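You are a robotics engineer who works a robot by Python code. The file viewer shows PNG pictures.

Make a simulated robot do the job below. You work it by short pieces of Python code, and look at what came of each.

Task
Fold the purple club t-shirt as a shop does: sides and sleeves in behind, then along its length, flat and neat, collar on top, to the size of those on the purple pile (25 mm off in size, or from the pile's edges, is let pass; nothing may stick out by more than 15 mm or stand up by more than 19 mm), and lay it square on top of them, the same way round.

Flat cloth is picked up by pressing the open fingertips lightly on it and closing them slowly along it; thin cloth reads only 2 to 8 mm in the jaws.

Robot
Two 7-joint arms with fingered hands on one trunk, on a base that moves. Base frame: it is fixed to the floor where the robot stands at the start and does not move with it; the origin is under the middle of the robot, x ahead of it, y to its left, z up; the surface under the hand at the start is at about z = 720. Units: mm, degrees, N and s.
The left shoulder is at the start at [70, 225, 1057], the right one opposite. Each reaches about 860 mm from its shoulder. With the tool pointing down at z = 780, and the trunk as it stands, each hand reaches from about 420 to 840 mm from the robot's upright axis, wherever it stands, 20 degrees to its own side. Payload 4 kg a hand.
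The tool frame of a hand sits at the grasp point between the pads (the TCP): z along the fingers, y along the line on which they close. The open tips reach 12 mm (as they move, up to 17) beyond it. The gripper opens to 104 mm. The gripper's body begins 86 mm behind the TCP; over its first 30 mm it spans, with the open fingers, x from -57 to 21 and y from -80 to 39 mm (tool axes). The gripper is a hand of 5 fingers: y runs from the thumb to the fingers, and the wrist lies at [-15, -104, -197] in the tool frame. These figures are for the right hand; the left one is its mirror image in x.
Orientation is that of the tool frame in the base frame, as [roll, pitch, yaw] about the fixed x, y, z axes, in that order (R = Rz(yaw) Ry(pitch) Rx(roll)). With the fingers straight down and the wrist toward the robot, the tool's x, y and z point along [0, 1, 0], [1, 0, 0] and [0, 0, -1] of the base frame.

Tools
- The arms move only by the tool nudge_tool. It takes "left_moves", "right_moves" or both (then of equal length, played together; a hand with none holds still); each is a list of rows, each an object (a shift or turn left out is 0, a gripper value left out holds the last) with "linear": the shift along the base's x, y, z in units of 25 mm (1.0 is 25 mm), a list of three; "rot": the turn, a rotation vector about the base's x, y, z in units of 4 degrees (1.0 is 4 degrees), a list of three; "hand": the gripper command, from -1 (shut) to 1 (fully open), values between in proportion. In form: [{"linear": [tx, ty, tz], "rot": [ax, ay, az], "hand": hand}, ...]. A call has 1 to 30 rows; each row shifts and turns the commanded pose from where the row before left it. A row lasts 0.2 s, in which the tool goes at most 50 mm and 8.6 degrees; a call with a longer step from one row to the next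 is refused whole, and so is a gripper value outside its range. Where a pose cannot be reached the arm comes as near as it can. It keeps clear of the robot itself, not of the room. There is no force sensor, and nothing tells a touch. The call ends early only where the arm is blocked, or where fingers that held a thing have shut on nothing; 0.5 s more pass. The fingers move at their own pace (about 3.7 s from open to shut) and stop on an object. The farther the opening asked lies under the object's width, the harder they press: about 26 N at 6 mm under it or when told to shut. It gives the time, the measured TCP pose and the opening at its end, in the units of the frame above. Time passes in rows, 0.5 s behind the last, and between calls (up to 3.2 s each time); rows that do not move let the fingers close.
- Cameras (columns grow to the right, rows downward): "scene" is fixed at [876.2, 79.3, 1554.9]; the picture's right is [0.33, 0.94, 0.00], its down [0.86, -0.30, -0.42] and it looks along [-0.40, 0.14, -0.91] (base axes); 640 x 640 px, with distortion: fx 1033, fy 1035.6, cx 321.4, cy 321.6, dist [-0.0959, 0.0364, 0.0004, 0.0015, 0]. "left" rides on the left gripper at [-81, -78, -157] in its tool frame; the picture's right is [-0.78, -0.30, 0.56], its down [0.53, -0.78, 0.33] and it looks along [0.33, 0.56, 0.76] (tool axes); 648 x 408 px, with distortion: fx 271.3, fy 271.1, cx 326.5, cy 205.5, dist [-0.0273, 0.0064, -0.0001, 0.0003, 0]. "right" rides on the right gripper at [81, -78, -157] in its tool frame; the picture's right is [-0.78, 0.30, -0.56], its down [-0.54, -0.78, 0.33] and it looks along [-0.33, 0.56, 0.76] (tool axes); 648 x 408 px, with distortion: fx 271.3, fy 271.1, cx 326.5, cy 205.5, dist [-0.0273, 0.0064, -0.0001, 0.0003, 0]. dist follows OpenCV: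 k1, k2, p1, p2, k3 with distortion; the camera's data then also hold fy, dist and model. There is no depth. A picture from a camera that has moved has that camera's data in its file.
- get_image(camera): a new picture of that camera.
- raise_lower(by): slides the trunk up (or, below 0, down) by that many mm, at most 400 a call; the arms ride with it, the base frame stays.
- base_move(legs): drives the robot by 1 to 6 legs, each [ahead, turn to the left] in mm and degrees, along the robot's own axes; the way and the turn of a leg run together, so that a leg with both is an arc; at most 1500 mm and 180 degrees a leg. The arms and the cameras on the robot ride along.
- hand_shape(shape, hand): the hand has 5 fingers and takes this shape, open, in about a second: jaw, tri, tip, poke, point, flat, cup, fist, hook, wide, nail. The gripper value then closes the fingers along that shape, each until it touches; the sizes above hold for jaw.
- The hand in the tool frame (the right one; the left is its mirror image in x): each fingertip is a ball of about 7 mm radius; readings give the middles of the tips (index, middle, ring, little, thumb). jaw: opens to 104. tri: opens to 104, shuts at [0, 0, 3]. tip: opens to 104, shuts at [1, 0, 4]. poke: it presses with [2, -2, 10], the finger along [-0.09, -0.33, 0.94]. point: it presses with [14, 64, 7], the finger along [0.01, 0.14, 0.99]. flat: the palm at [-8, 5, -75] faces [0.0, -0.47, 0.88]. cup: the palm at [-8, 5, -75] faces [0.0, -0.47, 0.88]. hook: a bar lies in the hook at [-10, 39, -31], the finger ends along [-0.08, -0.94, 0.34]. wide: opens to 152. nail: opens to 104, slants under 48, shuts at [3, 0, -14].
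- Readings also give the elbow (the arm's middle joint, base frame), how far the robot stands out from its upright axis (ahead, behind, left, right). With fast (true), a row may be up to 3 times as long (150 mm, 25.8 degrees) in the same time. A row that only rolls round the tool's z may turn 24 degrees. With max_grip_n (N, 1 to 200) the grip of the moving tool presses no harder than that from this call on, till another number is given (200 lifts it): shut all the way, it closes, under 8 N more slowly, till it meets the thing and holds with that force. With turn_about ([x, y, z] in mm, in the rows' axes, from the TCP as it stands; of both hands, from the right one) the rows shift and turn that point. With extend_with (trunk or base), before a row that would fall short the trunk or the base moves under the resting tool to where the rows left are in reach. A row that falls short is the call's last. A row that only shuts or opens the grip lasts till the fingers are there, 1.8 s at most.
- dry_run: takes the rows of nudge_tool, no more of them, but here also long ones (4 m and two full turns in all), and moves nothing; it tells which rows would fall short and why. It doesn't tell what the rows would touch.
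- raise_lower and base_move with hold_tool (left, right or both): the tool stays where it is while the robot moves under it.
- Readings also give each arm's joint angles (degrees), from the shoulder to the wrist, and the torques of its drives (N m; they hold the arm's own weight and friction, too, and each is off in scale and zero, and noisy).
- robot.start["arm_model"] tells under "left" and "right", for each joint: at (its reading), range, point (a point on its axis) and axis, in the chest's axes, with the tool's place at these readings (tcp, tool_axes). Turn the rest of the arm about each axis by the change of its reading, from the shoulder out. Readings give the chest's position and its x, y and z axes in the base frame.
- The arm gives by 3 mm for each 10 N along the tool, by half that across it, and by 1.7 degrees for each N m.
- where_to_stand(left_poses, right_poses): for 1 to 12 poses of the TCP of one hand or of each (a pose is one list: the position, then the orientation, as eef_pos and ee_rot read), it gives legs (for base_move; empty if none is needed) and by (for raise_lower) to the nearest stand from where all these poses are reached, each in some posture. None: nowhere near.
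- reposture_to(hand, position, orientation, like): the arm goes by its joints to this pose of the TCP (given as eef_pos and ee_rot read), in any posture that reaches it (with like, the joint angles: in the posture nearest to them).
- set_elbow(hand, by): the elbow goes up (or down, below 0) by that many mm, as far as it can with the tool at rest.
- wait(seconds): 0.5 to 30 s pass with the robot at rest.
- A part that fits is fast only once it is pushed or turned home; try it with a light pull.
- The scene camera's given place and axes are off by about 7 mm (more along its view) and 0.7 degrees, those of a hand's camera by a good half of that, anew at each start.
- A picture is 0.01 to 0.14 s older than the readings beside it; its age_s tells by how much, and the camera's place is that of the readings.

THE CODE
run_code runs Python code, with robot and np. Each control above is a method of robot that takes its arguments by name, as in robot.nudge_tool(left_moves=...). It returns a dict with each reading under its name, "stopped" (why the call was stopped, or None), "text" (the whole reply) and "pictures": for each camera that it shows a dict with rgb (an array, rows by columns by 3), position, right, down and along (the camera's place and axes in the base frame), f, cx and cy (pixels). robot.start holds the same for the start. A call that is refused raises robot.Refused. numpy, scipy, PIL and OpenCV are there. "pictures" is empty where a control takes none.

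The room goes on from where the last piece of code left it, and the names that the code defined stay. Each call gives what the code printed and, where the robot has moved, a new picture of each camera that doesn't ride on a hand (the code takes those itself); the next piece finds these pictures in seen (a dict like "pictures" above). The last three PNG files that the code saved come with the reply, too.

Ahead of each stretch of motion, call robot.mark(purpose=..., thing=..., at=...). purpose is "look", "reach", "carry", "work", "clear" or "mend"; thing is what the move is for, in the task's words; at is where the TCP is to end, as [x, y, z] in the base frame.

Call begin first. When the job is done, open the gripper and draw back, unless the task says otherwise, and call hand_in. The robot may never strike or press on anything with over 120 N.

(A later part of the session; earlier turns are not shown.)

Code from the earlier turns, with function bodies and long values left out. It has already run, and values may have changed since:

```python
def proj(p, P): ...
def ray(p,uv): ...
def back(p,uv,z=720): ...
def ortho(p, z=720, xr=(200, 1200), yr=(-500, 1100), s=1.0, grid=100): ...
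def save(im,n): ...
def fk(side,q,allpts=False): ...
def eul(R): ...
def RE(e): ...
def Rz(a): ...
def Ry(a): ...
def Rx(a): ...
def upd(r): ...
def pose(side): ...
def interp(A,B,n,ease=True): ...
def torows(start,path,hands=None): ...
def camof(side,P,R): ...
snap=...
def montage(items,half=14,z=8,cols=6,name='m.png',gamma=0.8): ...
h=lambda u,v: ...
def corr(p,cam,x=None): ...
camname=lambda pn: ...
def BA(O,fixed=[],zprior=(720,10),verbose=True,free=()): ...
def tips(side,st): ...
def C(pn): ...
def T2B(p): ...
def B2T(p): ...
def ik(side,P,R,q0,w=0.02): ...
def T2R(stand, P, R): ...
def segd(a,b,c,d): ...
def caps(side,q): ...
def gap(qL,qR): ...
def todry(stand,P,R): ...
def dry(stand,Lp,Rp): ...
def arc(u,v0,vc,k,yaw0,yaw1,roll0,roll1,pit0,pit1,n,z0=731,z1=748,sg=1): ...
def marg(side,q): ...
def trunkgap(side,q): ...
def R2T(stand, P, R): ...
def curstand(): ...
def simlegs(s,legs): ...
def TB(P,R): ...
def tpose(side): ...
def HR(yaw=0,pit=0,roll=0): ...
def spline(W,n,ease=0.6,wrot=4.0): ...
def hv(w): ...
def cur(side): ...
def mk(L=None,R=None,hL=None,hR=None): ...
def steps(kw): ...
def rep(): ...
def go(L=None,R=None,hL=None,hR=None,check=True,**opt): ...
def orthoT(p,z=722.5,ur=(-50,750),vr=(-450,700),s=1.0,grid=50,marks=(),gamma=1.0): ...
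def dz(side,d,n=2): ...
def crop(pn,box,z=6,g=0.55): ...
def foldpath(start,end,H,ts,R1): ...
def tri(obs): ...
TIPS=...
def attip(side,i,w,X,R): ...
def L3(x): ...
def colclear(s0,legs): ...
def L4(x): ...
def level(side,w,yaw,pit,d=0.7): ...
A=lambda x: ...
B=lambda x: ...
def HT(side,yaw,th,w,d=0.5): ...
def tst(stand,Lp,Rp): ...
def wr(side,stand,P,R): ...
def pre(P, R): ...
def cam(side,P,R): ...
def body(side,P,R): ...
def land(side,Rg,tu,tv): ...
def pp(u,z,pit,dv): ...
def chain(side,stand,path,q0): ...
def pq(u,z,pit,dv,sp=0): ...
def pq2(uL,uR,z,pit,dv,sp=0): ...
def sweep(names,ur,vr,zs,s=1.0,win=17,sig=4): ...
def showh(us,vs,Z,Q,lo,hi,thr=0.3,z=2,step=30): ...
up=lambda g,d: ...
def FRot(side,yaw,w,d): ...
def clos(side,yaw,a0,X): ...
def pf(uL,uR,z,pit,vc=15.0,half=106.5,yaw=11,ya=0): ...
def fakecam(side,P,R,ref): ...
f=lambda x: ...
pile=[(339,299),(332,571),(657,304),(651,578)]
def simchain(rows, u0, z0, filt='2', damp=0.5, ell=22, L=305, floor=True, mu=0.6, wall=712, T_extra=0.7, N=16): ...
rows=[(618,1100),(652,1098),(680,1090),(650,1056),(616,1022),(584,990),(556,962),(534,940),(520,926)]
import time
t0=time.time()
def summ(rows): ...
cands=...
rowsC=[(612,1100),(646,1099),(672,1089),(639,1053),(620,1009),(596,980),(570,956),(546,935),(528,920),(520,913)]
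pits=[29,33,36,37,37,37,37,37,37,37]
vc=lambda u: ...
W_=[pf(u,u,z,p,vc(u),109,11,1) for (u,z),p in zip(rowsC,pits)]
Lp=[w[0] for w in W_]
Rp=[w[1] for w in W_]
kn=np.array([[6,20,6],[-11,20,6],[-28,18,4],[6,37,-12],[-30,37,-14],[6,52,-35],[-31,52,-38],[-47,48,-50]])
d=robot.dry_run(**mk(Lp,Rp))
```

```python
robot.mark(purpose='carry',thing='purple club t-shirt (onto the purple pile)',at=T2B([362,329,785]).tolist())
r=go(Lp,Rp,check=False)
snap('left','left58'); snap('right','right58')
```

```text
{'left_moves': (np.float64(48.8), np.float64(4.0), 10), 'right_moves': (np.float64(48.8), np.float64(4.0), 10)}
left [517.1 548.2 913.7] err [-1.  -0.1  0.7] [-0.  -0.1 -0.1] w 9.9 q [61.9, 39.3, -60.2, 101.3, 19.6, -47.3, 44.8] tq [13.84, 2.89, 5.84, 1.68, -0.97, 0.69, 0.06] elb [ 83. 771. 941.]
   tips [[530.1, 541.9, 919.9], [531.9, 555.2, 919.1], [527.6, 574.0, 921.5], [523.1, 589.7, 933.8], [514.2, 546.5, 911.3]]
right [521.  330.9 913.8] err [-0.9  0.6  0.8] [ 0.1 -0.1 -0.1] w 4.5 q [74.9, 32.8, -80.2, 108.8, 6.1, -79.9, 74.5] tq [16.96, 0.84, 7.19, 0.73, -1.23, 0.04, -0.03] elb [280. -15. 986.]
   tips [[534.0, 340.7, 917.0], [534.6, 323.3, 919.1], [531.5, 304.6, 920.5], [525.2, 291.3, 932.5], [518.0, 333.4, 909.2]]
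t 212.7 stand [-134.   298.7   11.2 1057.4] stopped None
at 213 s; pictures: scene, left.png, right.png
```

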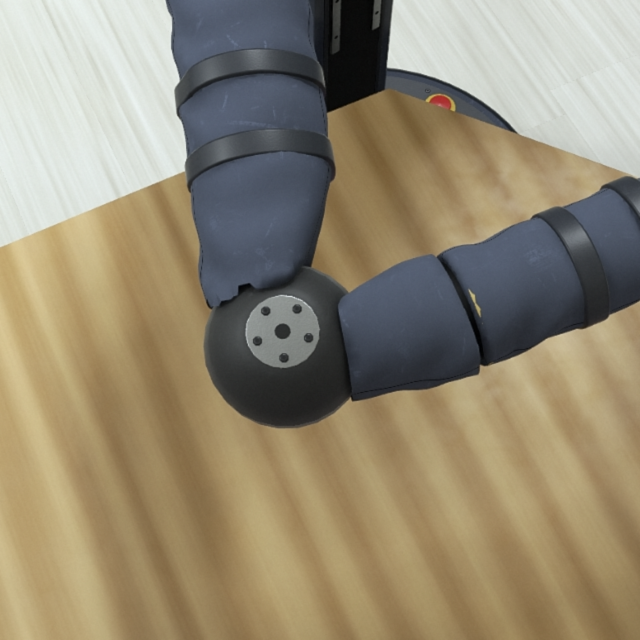

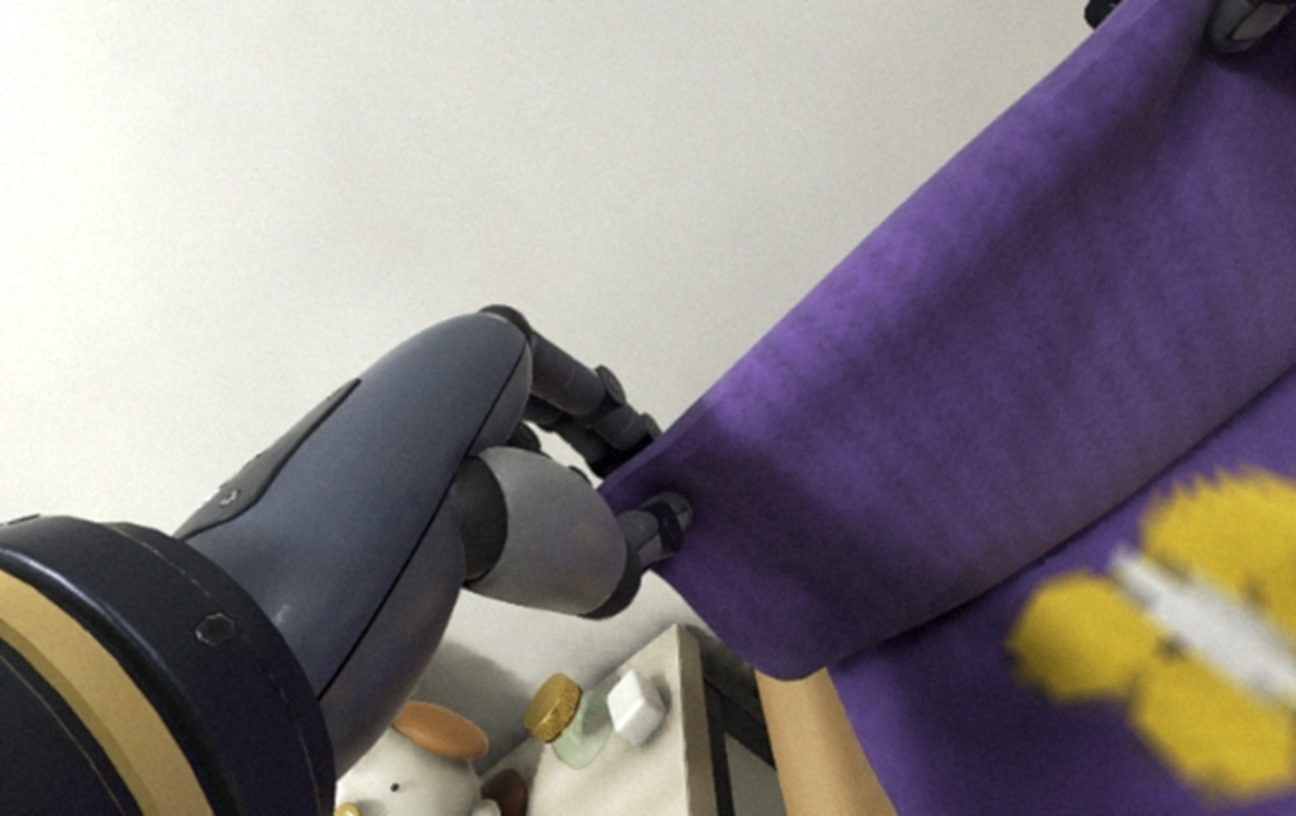

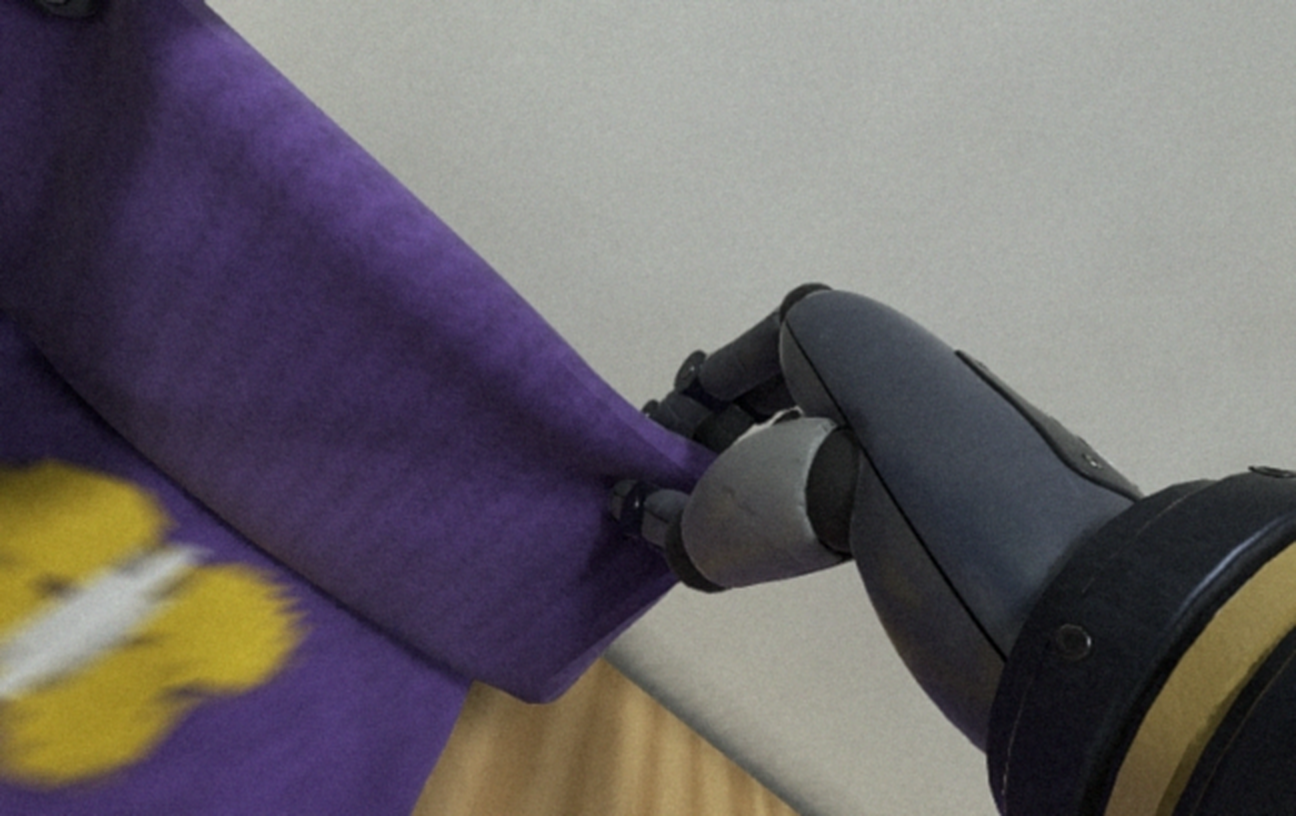

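```python
save(np.hstack([orthoT(C(n),754,(420,660),(240,640),1.8,gamma=0.6,grid=20) for n in('left58','right58')]),'a.png')
for z in(754,770,790):
    print(z,B2T(back(C('left58'),[h(790,680),h(830,668),h(1050,555),h(1280,372)],z))[:,:2].round().tolist(),B2T(back(C('right58'),[h(535,703),h(470,682),h(250,548),h(50,365)],z))[:,:2].round().tolist())
print(B2T(C('left58')['position']).round(),B2T(C('right58')['position']).round())
```

```text
754 [[586.0, 603.0], [576.0, 577.0], [556.0, 457.0], [565.0, 338.0]] [[581.0, 262.0], [566.0, 302.0], [553.0, 425.0], [567.0, 540.0]]
770 [[569.0, 594.0], [560.0, 571.0], [542.0, 459.0], [550.0, 348.0]] [[565.0, 271.0], [551.0, 308.0], [539.0, 422.0], [551.0, 529.0]]
790 [[548.0, 584.0], [541.0, 562.0], [524.0, 461.0], [531.0, 360.0]] [[544.0, 282.0], [532.0, 316.0], [521.0, 419.0], [532.0, 516.0]]
[349. 483. 984.] [348. 388. 982.]
at 213 s; pictures: a.png
```

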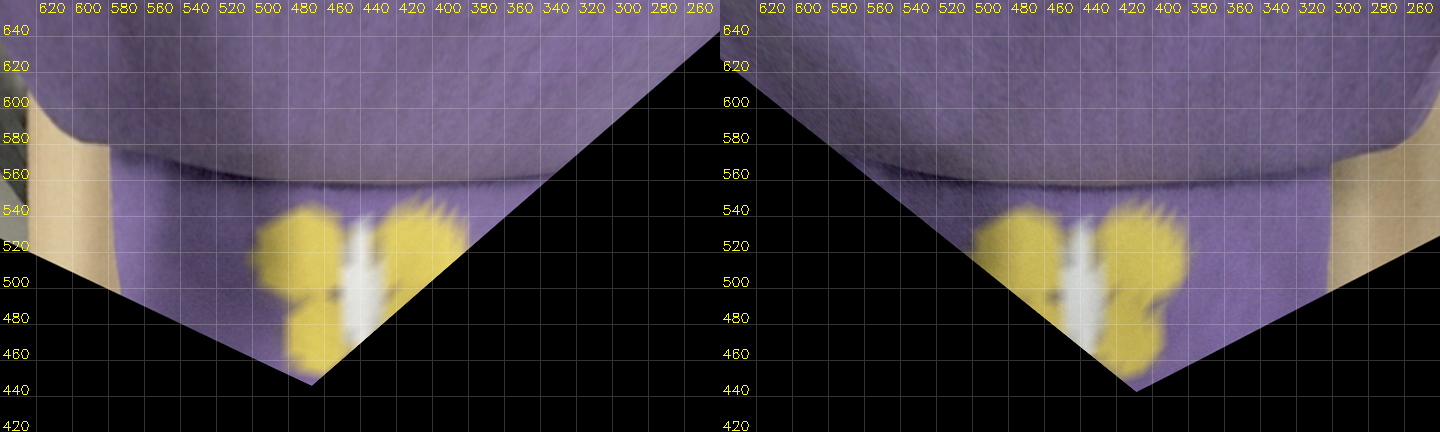

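```python
vc=lambda u:442+(u-650)*0.0135
way=[pf(455,455,848,37,vc(455),108.5,11,1),pf(396,396,795,37,vc(396),108,11,1)]
Lp=spline([cur('left')]+[w[0] for w in way],11,0.7); Rp=spline([cur('right')]+[w[1] for w in way],11,0.7)
r=go(Lp,Rp)
snap('left','left59'); snap('right','right59')
```

```text
{'left_moves': (np.float64(21.7), np.float64(0.0), 11), 'right_moves': (np.float64(21.7), np.float64(0.0), 11)}
left [393.9 547.  795.5] err [-0.2  0.5  0.5] [-0.  -0.2 -0.1] w 9.9 q [35.3, 50.3, -57.6, 120.4, -6.7, -45.9, 60.2] tq [8.98, 4.72, 4.62, 3.46, -0.81, 0.26, 0.0] elb [-26. 797. 881.]
   tips [[406.9, 540.7, 801.7], [408.7, 554.1, 800.9], [404.3, 572.9, 803.3], [399.9, 588.6, 815.6], [391.0, 545.4, 793.1]]
right [396.7 331.  796.4] err [-1.2  0.4  1.4] [ 0.2 -0.2 -0. ] w 4.5 q [59.7, 31.6, -92.1, 122.5, -15.0, -94.6, 85.7] tq [13.14, 0.3, 5.59, 2.75, -1.04, -0.25, -0.06] elb [252. -13. 910.]
   tips [[409.7, 340.8, 799.7], [410.3, 323.4, 801.7], [407.2, 304.7, 803.1], [400.9, 291.3, 815.0], [393.8, 333.5, 791.8]]
t 215.6 stand [-134.   298.7   11.2 1057.4] stopped None
at 216 s; pictures: scene, left.png, right.png
```

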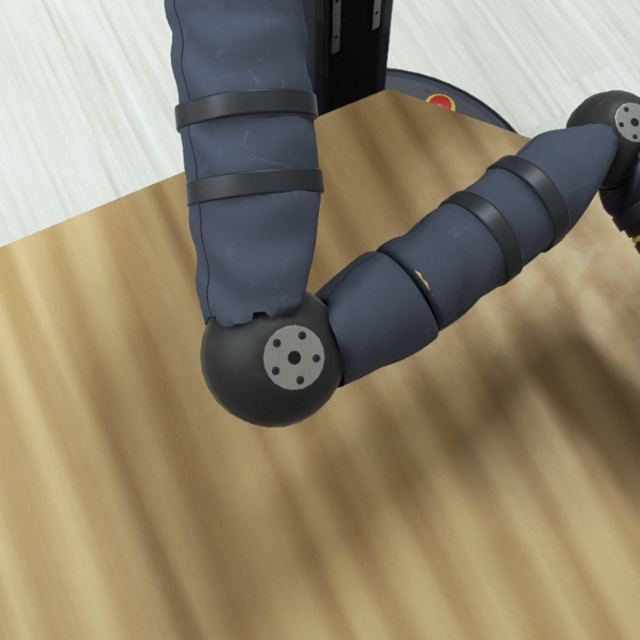

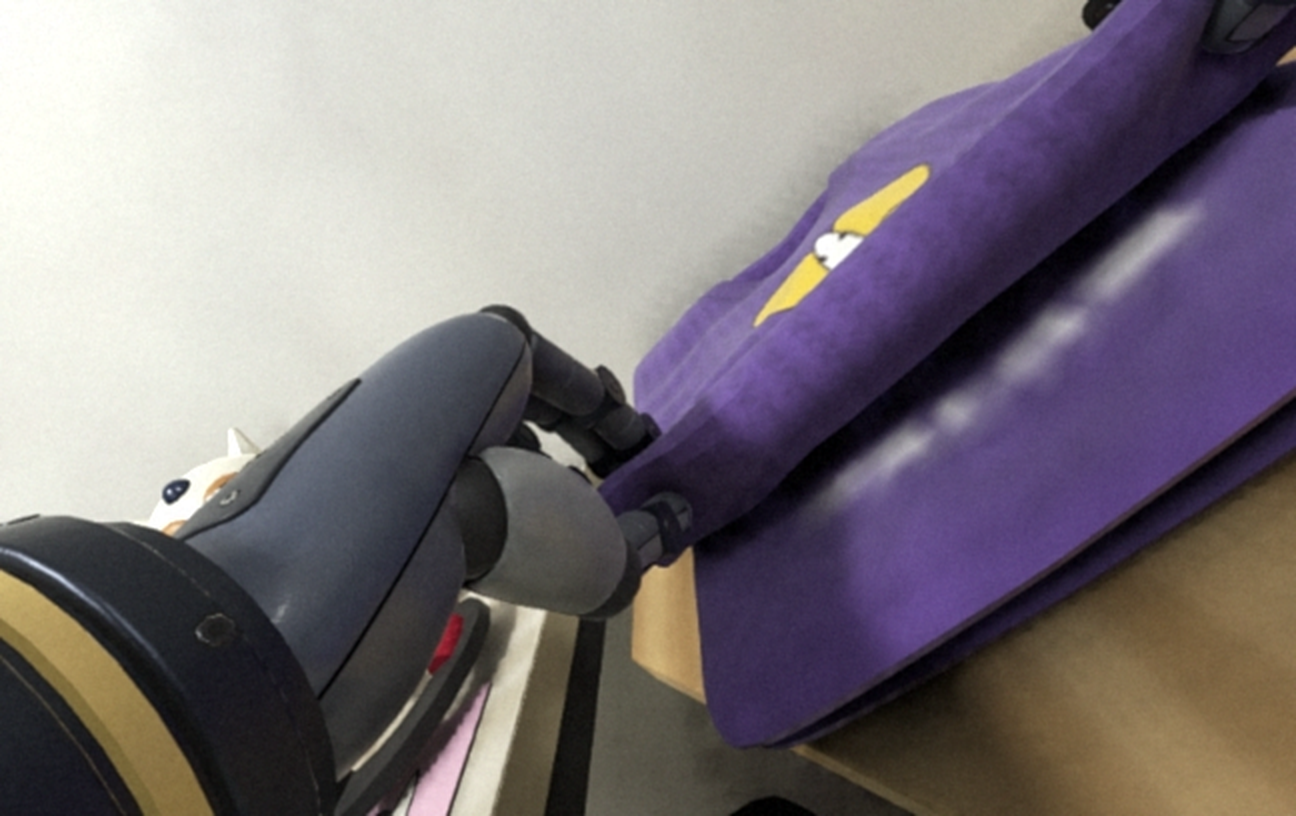

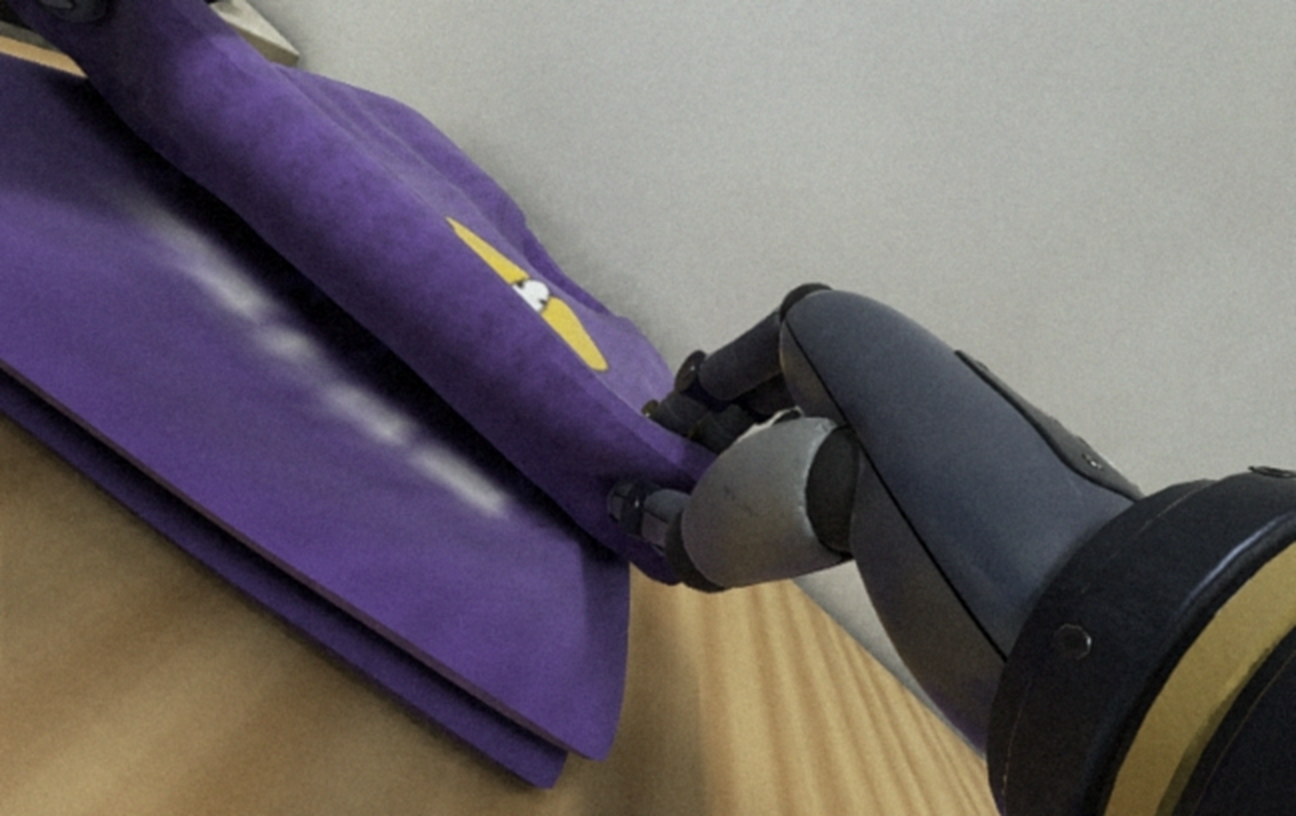

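```python
save(np.vstack([crop('left59',(300,20,560,230),4,0.5),crop('right59',(110,10,370,220),4,0.5)]),'a.png')
for nm,a,b in(('wingL',(757,324),(449,218)),('wingR',(928,168),(605,368)),('tipL',(720,283),(522,212)),('tipR',(830,178),(628,318)),('shL',(636,372),(395,100))):
    print(nm,tri([('left59',h(*a)),('right59',h(*b))]))
print(B2T(back(C('left59'),[h(730,745),h(900,668),h(1280,395)],753))[:,:2].round().tolist(),B2T(back(C('right59'),[h(605,758),h(300,575),h(20,372)],753))[:,:2].round().tolist())
us,vs,Z,Q=sweep(['left59','right59'],(320,420),(280,590),np.arange(735,775,0.5),sig=6); print(np.median(Z[Q>0.6]),(Q>0.6).mean())
```

```text
wingL (array([539.4, 479.7, 782.7]), [1.0, 1.0])
wingR (array([537.9, 359.6, 782.1]), [1.6, 1.6])
tipL (array([663.7, 478. , 794.5]), [0.9, 0.9])
tipR (array([680.5, 362.7, 790.9]), [1.4, 1.4])
shL (array([591. , 561.4, 801.5]), [0.6, 0.6])
[[335.0, 564.0], [325.0, 511.0], [327.0, 415.0]] [[337.0, 300.0], [327.0, 395.0], [325.0, 462.0]]
751.0 0.3963225806451613
at 216 s; pictures: a.png
```

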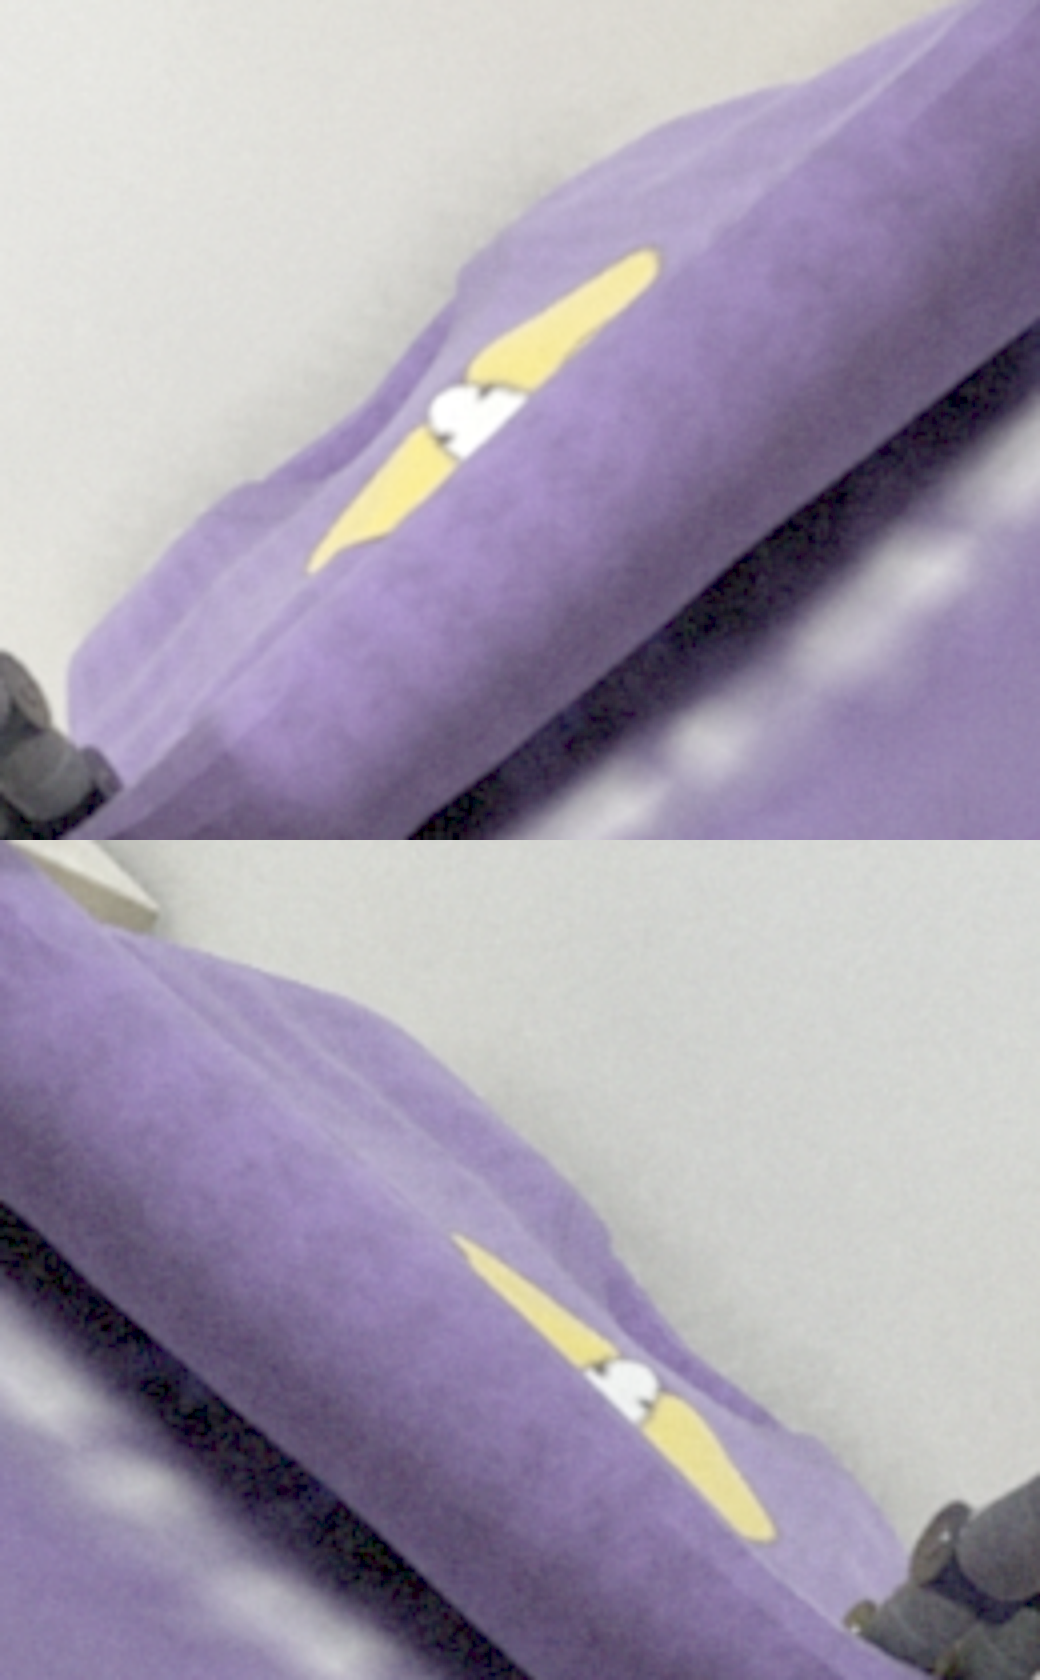

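```python
way=[pf(368,368,788,37,vc(368)+1,108,11,1)]
Lp=spline([cur('left')]+[w[0] for w in way],6,0.7); Rp=spline([cur('right')]+[w[1] for w in way],6,0.7)
r=go(Lp,Rp)
snap('left','left60'); snap('right','right60')
save(np.vstack([crop('left60',(300,20,560,230),4,0.5),crop('right60',(110,10,370,220),4,0.5)]),'a.png')
```

```text
{'left_moves': (np.float64(6.5), np.float64(0.0), 6), 'right_moves': (np.float64(6.5), np.float64(0.0), 6)}
left [365.8 547.2 788.1] err [-0.3 -0.   0.1] [-0.  -0.2 -0.1] w 9.9 q [30.4, 52.9, -56.5, 124.8, -10.6, -46.7, 62.4] tq [7.51, 6.09, 4.46, 4.13, -0.8, 0.16, 0.08] elb [-49. 802. 880.]
   tips [[378.8, 540.9, 794.3], [380.6, 554.2, 793.5], [376.3, 573.1, 795.9], [371.8, 588.7, 808.2], [362.9, 545.5, 785.7]]
right [368.8 331.1 789. ] err [-1.1 -0.1  1. ] [ 0.2 -0.1 -0.1] w 4.5 q [57.1, 30.5, -93.5, 125.4, -18.3, -98.8, 85.6] tq [12.55, 0.82, 5.3, 3.05, -1.16, -0.2, 0.02] elb [246.  -8. 896.]
   tips [[381.9, 340.9, 792.3], [382.4, 323.5, 794.3], [379.4, 304.9, 795.7], [373.0, 291.4, 807.6], [365.9, 333.6, 784.4]]
t 217.2 stand [-134.   298.7   11.2 1057.3] stopped None
at 218 s; pictures: scene, left.png, right.png, a.png
```

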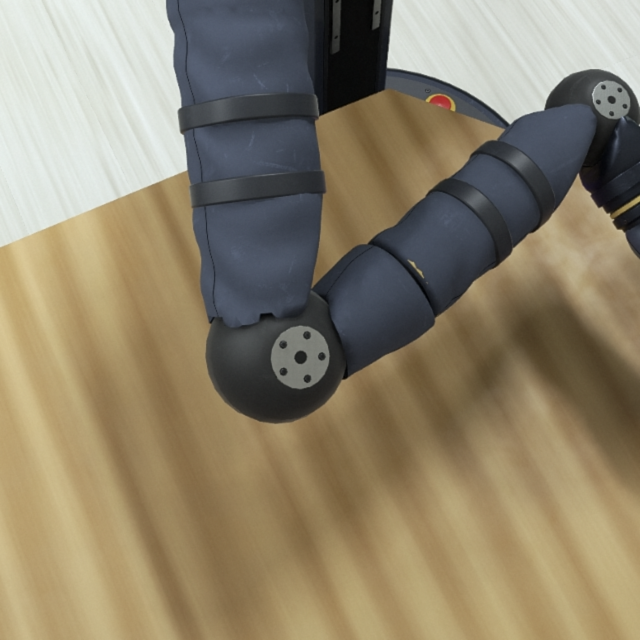

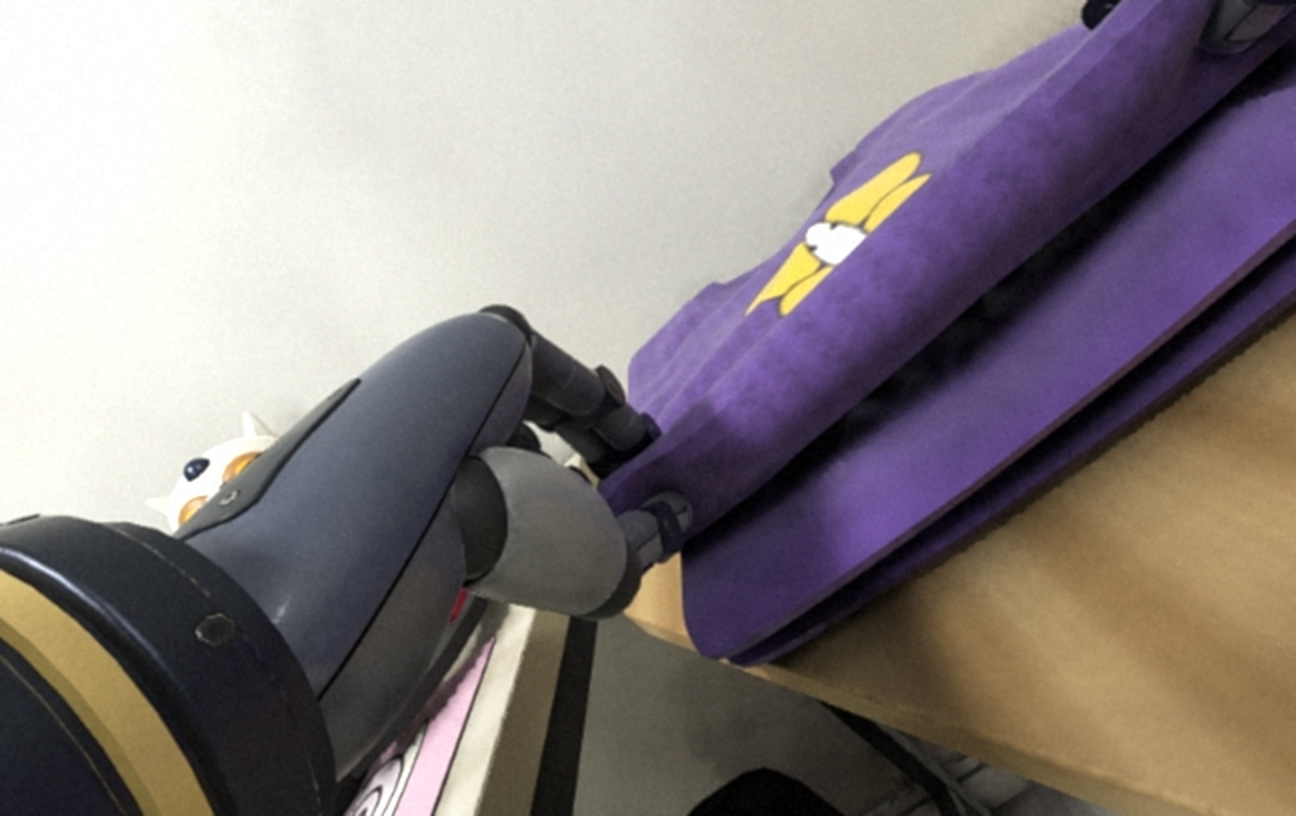

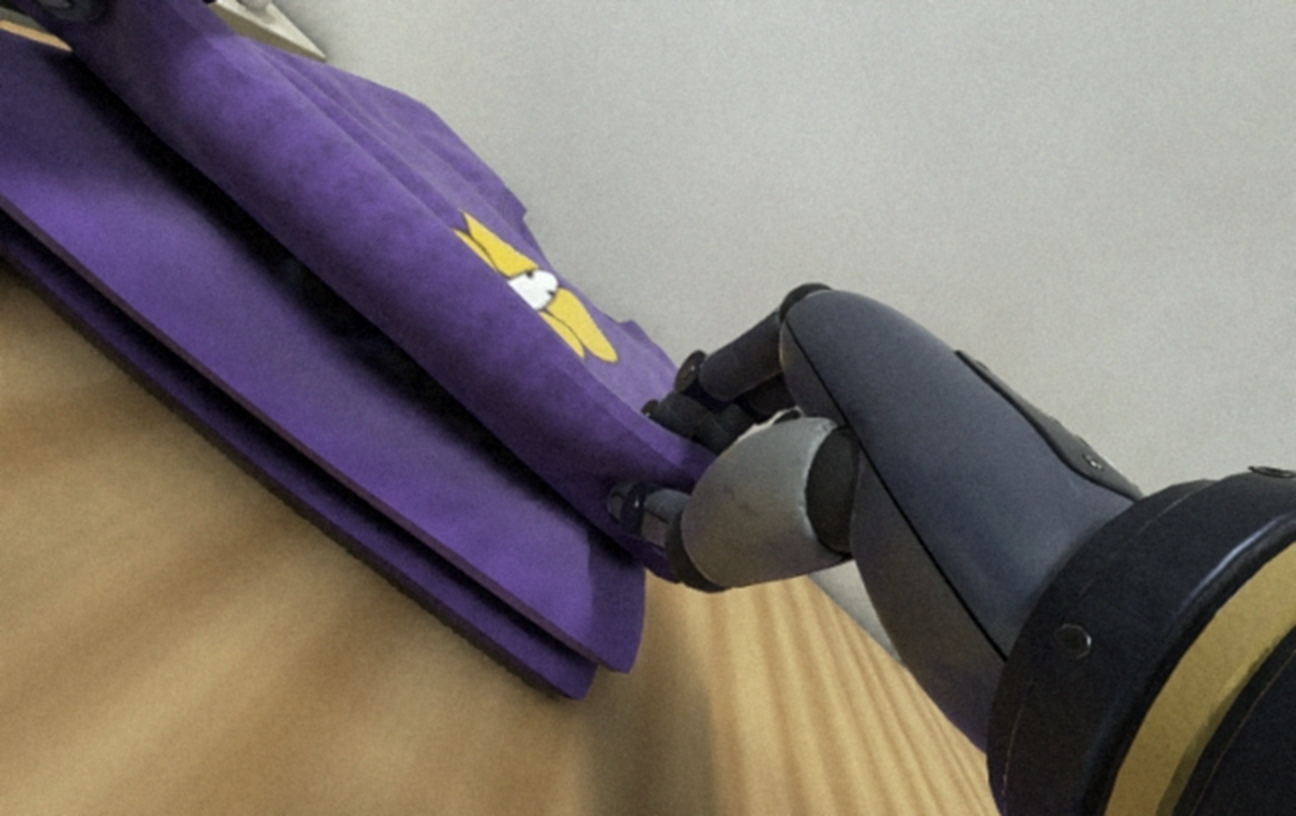

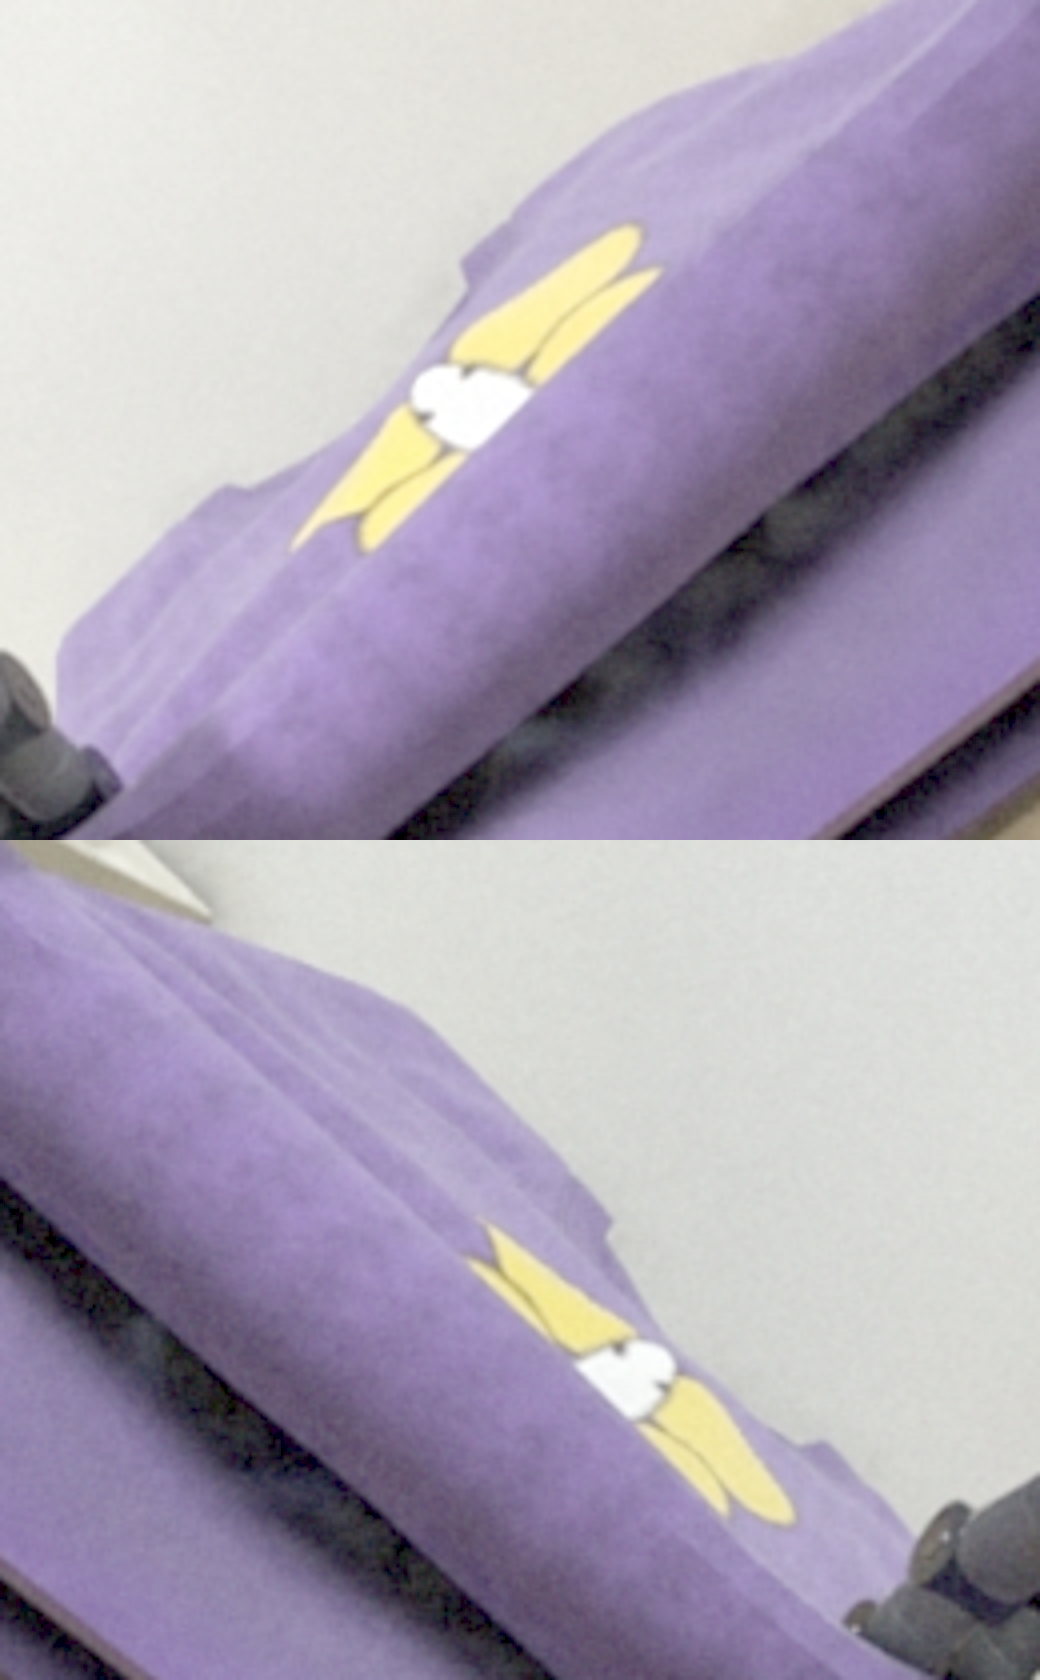

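```python
cl=lambda x,y:(300+x/4,20+y/4); cr=lambda x,y:(110+x/4,10+(y-840)/4)
for nm,a,b in(('wingL',cl(291,551),cr(487,1221)),('wingR',cl(638,226),cr(790,1522)),('tipL',cl(228,485),cr(612,1221)),('tipR',cl(462,265),cr(826,1441)),('eyeL',cl(428,415),cr(620,1351)),('eyeR',cl(467,372),cr(662,1386)),('shL',cl(65,640),cr(410,1005))):
    print(nm,tri([('left60',a),('right60',b)]))
print('pile corner R',tri([('right59',h(605,758)),('right60',h(627,671)),('left56',h(1209,790))]))
print(B2T(back(C('left60'),[h(715,657),h(900,552),h(1280,230)],751))[:,:2].round().tolist(),B2T(back(C('right60'),[h(627,671),h(300,455),h(20,222)],751))[:,:2].round().tolist())
print(B2T(back(C('left59'),[h(730,745),h(900,668),h(1280,395)],751))[:,:2].round().tolist(),B2T(back(C('right59'),[h(605,758),h(300,575),h(20,372)],751))[:,:2].round().tolist())
```

```text
wingL (array([529.4, 481.1, 779.6]), [1.8, 1.8])
wingR (array([512. , 357.9, 782.5]), [1.1, 1.1])
tipL (array([661.2, 481.2, 786.3]), [1.2, 1.2])
tipR (array([662. , 357.2, 783.8]), [1.4, 1.4])
eyeL (array([519. , 427.6, 782.5]), [0.9, 0.9])
eyeR (array([519.4, 412.2, 783.7]), [0.9, 0.9])
shL (array([606.2, 565.8, 797.4]), [2.2, 2.2])
pile corner R (array([337.6, 300.5, 752.4]), [0.7, 0.4, 0.8])
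[[333.0, 561.0], [322.0, 494.0], [331.0, 377.0]] [[339.0, 300.0], [324.0, 417.0], [326.0, 499.0]]
[[337.0, 565.0], [327.0, 512.0], [329.0, 414.0]] [[339.0, 299.0], [328.0, 395.0], [327.0, 464.0]]
at 218 s; pictures: none, as the robot has not moved
```

```python
a=pf(367,367,778,47,vc(367)+1,108,11,1)
def rel(side,A,sg):
    P,R=A; th=P+R@TIPS[side](4)[4]
    out=spline([cur(side),A],3,0.5)
    for w in(10,16,22,28,34,40,44): out.append(attip(side,4,w,th,R))
    P1=out[-1][0]; out.append((P1,R))
    out+=spline([(P1,R),(P1+[-10,sg*24,-1],R),(P1+[-24,sg*48,0],R)],7,0.6)
    return out
Lp=rel('left',a[0],1); Rp=rel('right',a[1],-1)
hs=[None]*3+[hv(w) for w in(14,18,22,28,34,40,44)]
print([ (p[0]+p[1]@TIPS['right'](44)[4]).round().tolist() for p in Rp[-8:]])
robot.mark(purpose='clear',thing='purple club t-shirt',at=T2B(Rp[-1][0]).tolist())
r=go(Lp,Rp,hs,hs)
snap('left','left61'); snap('right','right61')
```

```text
[[364.0, 329.0, 769.0], [363.0, 325.0, 768.0], [360.0, 318.0, 768.0], [356.0, 309.0, 768.0], [352.0, 300.0, 768.0], [347.0, 292.0, 768.0], [343.0, 285.0, 768.0], [340.0, 281.0, 769.0]]
{'left_moves': (np.float64(10.2), np.float64(4.2), 18), 'right_moves': (np.float64(10.2), np.float64(4.2), 18)}
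left [353.8 591.6 792.8] err [-0.7  0.   0.4] [-0.2 -0.2 -0.3] w 44.2 q [16.8, 58.8, -46.9, 123.4, -33.4, -34.6, 79.1] tq [5.71, 7.82, 4.47, 4.55, -0.83, -0.03, 0.1] elb [-103.  814.  886.]
   tips [[375.4, 580.4, 810.1], [377.4, 597.3, 812.3], [377.2, 615.1, 818.4], [370.5, 628.3, 829.6], [336.0, 597.7, 769.3]]
right [357.  286.9 793.7] err [-1.2 -0.4  1.3] [ 0.1  0.2 -0. ] w 42.1 q [55.9, 37.4, -101.7, 129.9, -34.0, -100.5, 89.1] tq [11.26, 1.56, 5.11, 3.51, -1.27, -0.03, 0.06] elb [231. -47. 900.]
   tips [[378.2, 299.2, 810.8], [380.6, 281.4, 813.7], [380.3, 265.8, 817.7], [375.0, 250.5, 830.0], [338.9, 281.2, 769.8]]
t 221.7 stand [-134.   298.7   11.2 1057.2] stopped None
at 222 s; pictures: scene, left.png, right.png
```

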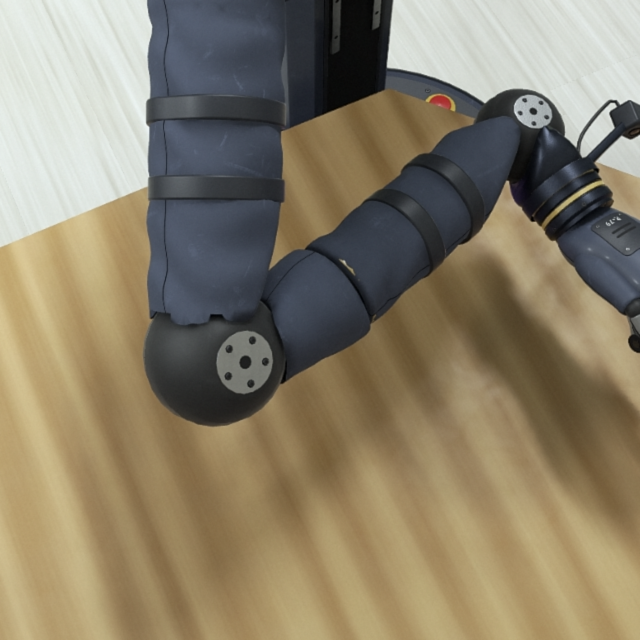

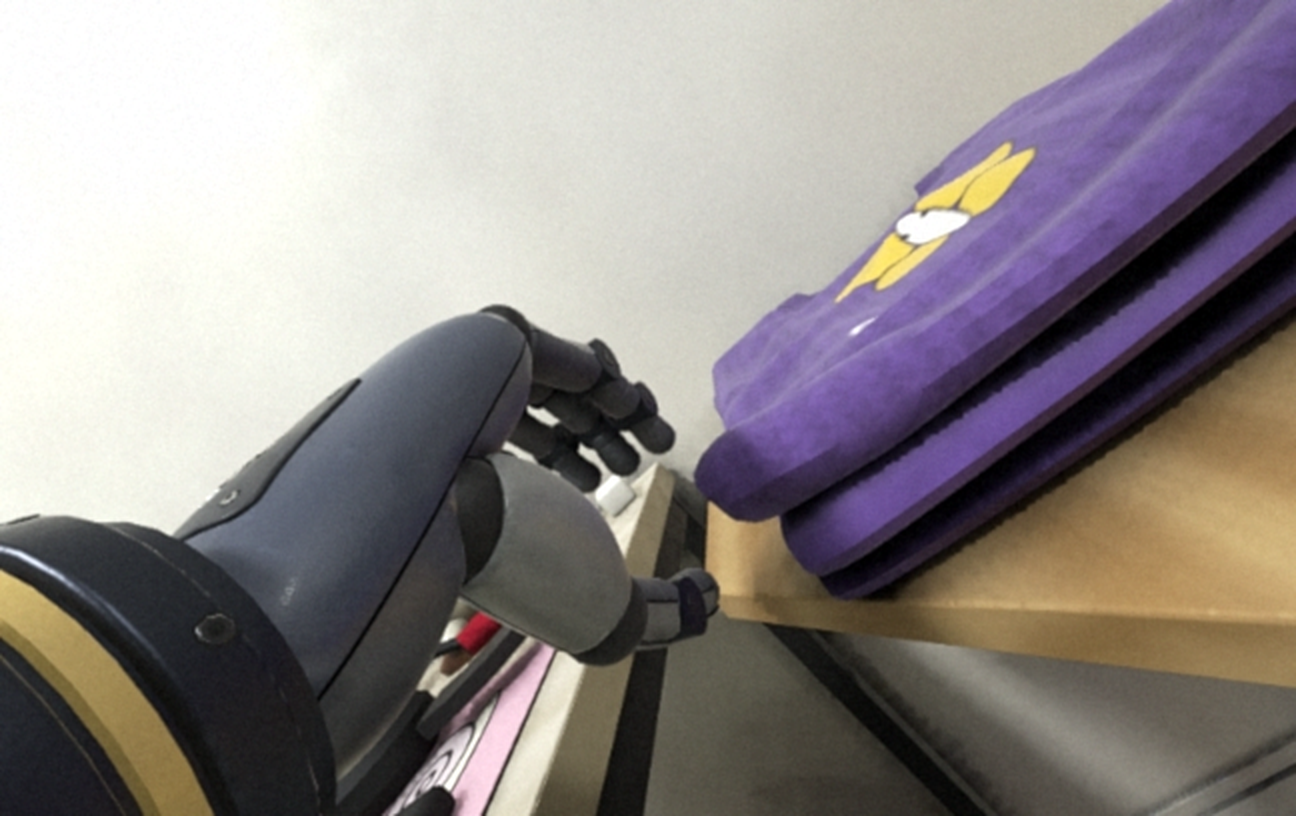

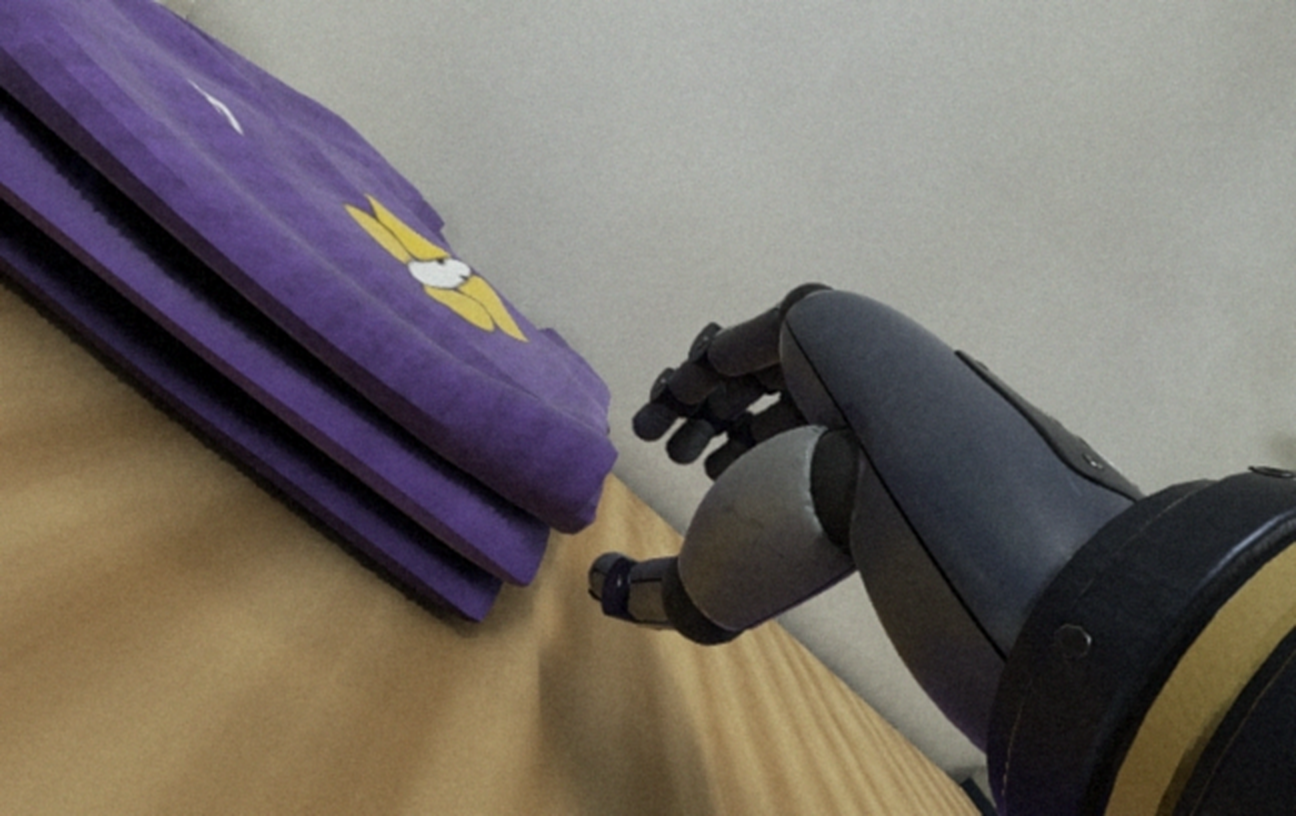

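```python
e=pf(440,440,905,8,439,140,8,1)
PL,RL=cur('left'); PR,RR=cur('right')
Lp=spline([(PL,RL),(PL+[2,4,42],Ry(8)@RL),e[0]],11,0.6); Rp=spline([(PR,RR),(PR+[2,-4,42],Ry(8)@RR),e[1]],11,0.6)
robot.mark(purpose='clear',thing='purple club t-shirt',at=T2B(Rp[-1][0]).tolist())
r=go(Lp,Rp)
snap('left','left62'); snap('right','right62')
us,vs,Z,Q=sweep(['left62','right62'],(300,710),(260,620),np.arange(718,815,1.0))
save(np.hstack([showh(us,vs,Z,Q,750,805),orthoT(C('left62'),778,(300,710),(260,620),2,gamma=0.65,grid=20,marks=pile)]),'a.png')
```

```text
{'left_moves': (np.float64(18.0), np.float64(5.1), 11), 'right_moves': (np.float64(18.1), np.float64(5.1), 11)}
left [436.7 579.2 905.5] err [-0.8  0.2  0.5] [-0.  0. -0.] w 44.2 q [71.3, 43.8, -59.6, 103.0, 53.9, -72.8, 34.8] tq [13.35, 1.4, 5.76, 1.41, -0.6, 0.81, 0.08] elb [ 79. 790. 987.]
   tips [[465.0, 569.6, 905.4], [467.6, 587.1, 905.3], [469.7, 604.6, 910.3], [470.8, 618.0, 923.0], [407.7, 583.5, 898.5]]
right [441.7 299.7 905.3] err [-0.7  0.7  0.3] [0. 0. 0.] w 42.1 q [74.6, 34.7, -66.2, 113.5, 40.0, -95.3, 67.5] tq [16.21, -0.06, 6.77, 0.43, -0.96, 0.41, 0.06] elb [277. -25. 990.]
   tips [[469.5, 310.7, 905.3], [472.3, 292.8, 906.0], [473.9, 277.1, 909.4], [476.8, 261.7, 922.4], [412.4, 295.3, 898.1]]
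t 224.9 stand [-134.   298.7   11.2 1057.2] stopped None
at 225 s; pictures: scene, left.png, right.png, a.png
```

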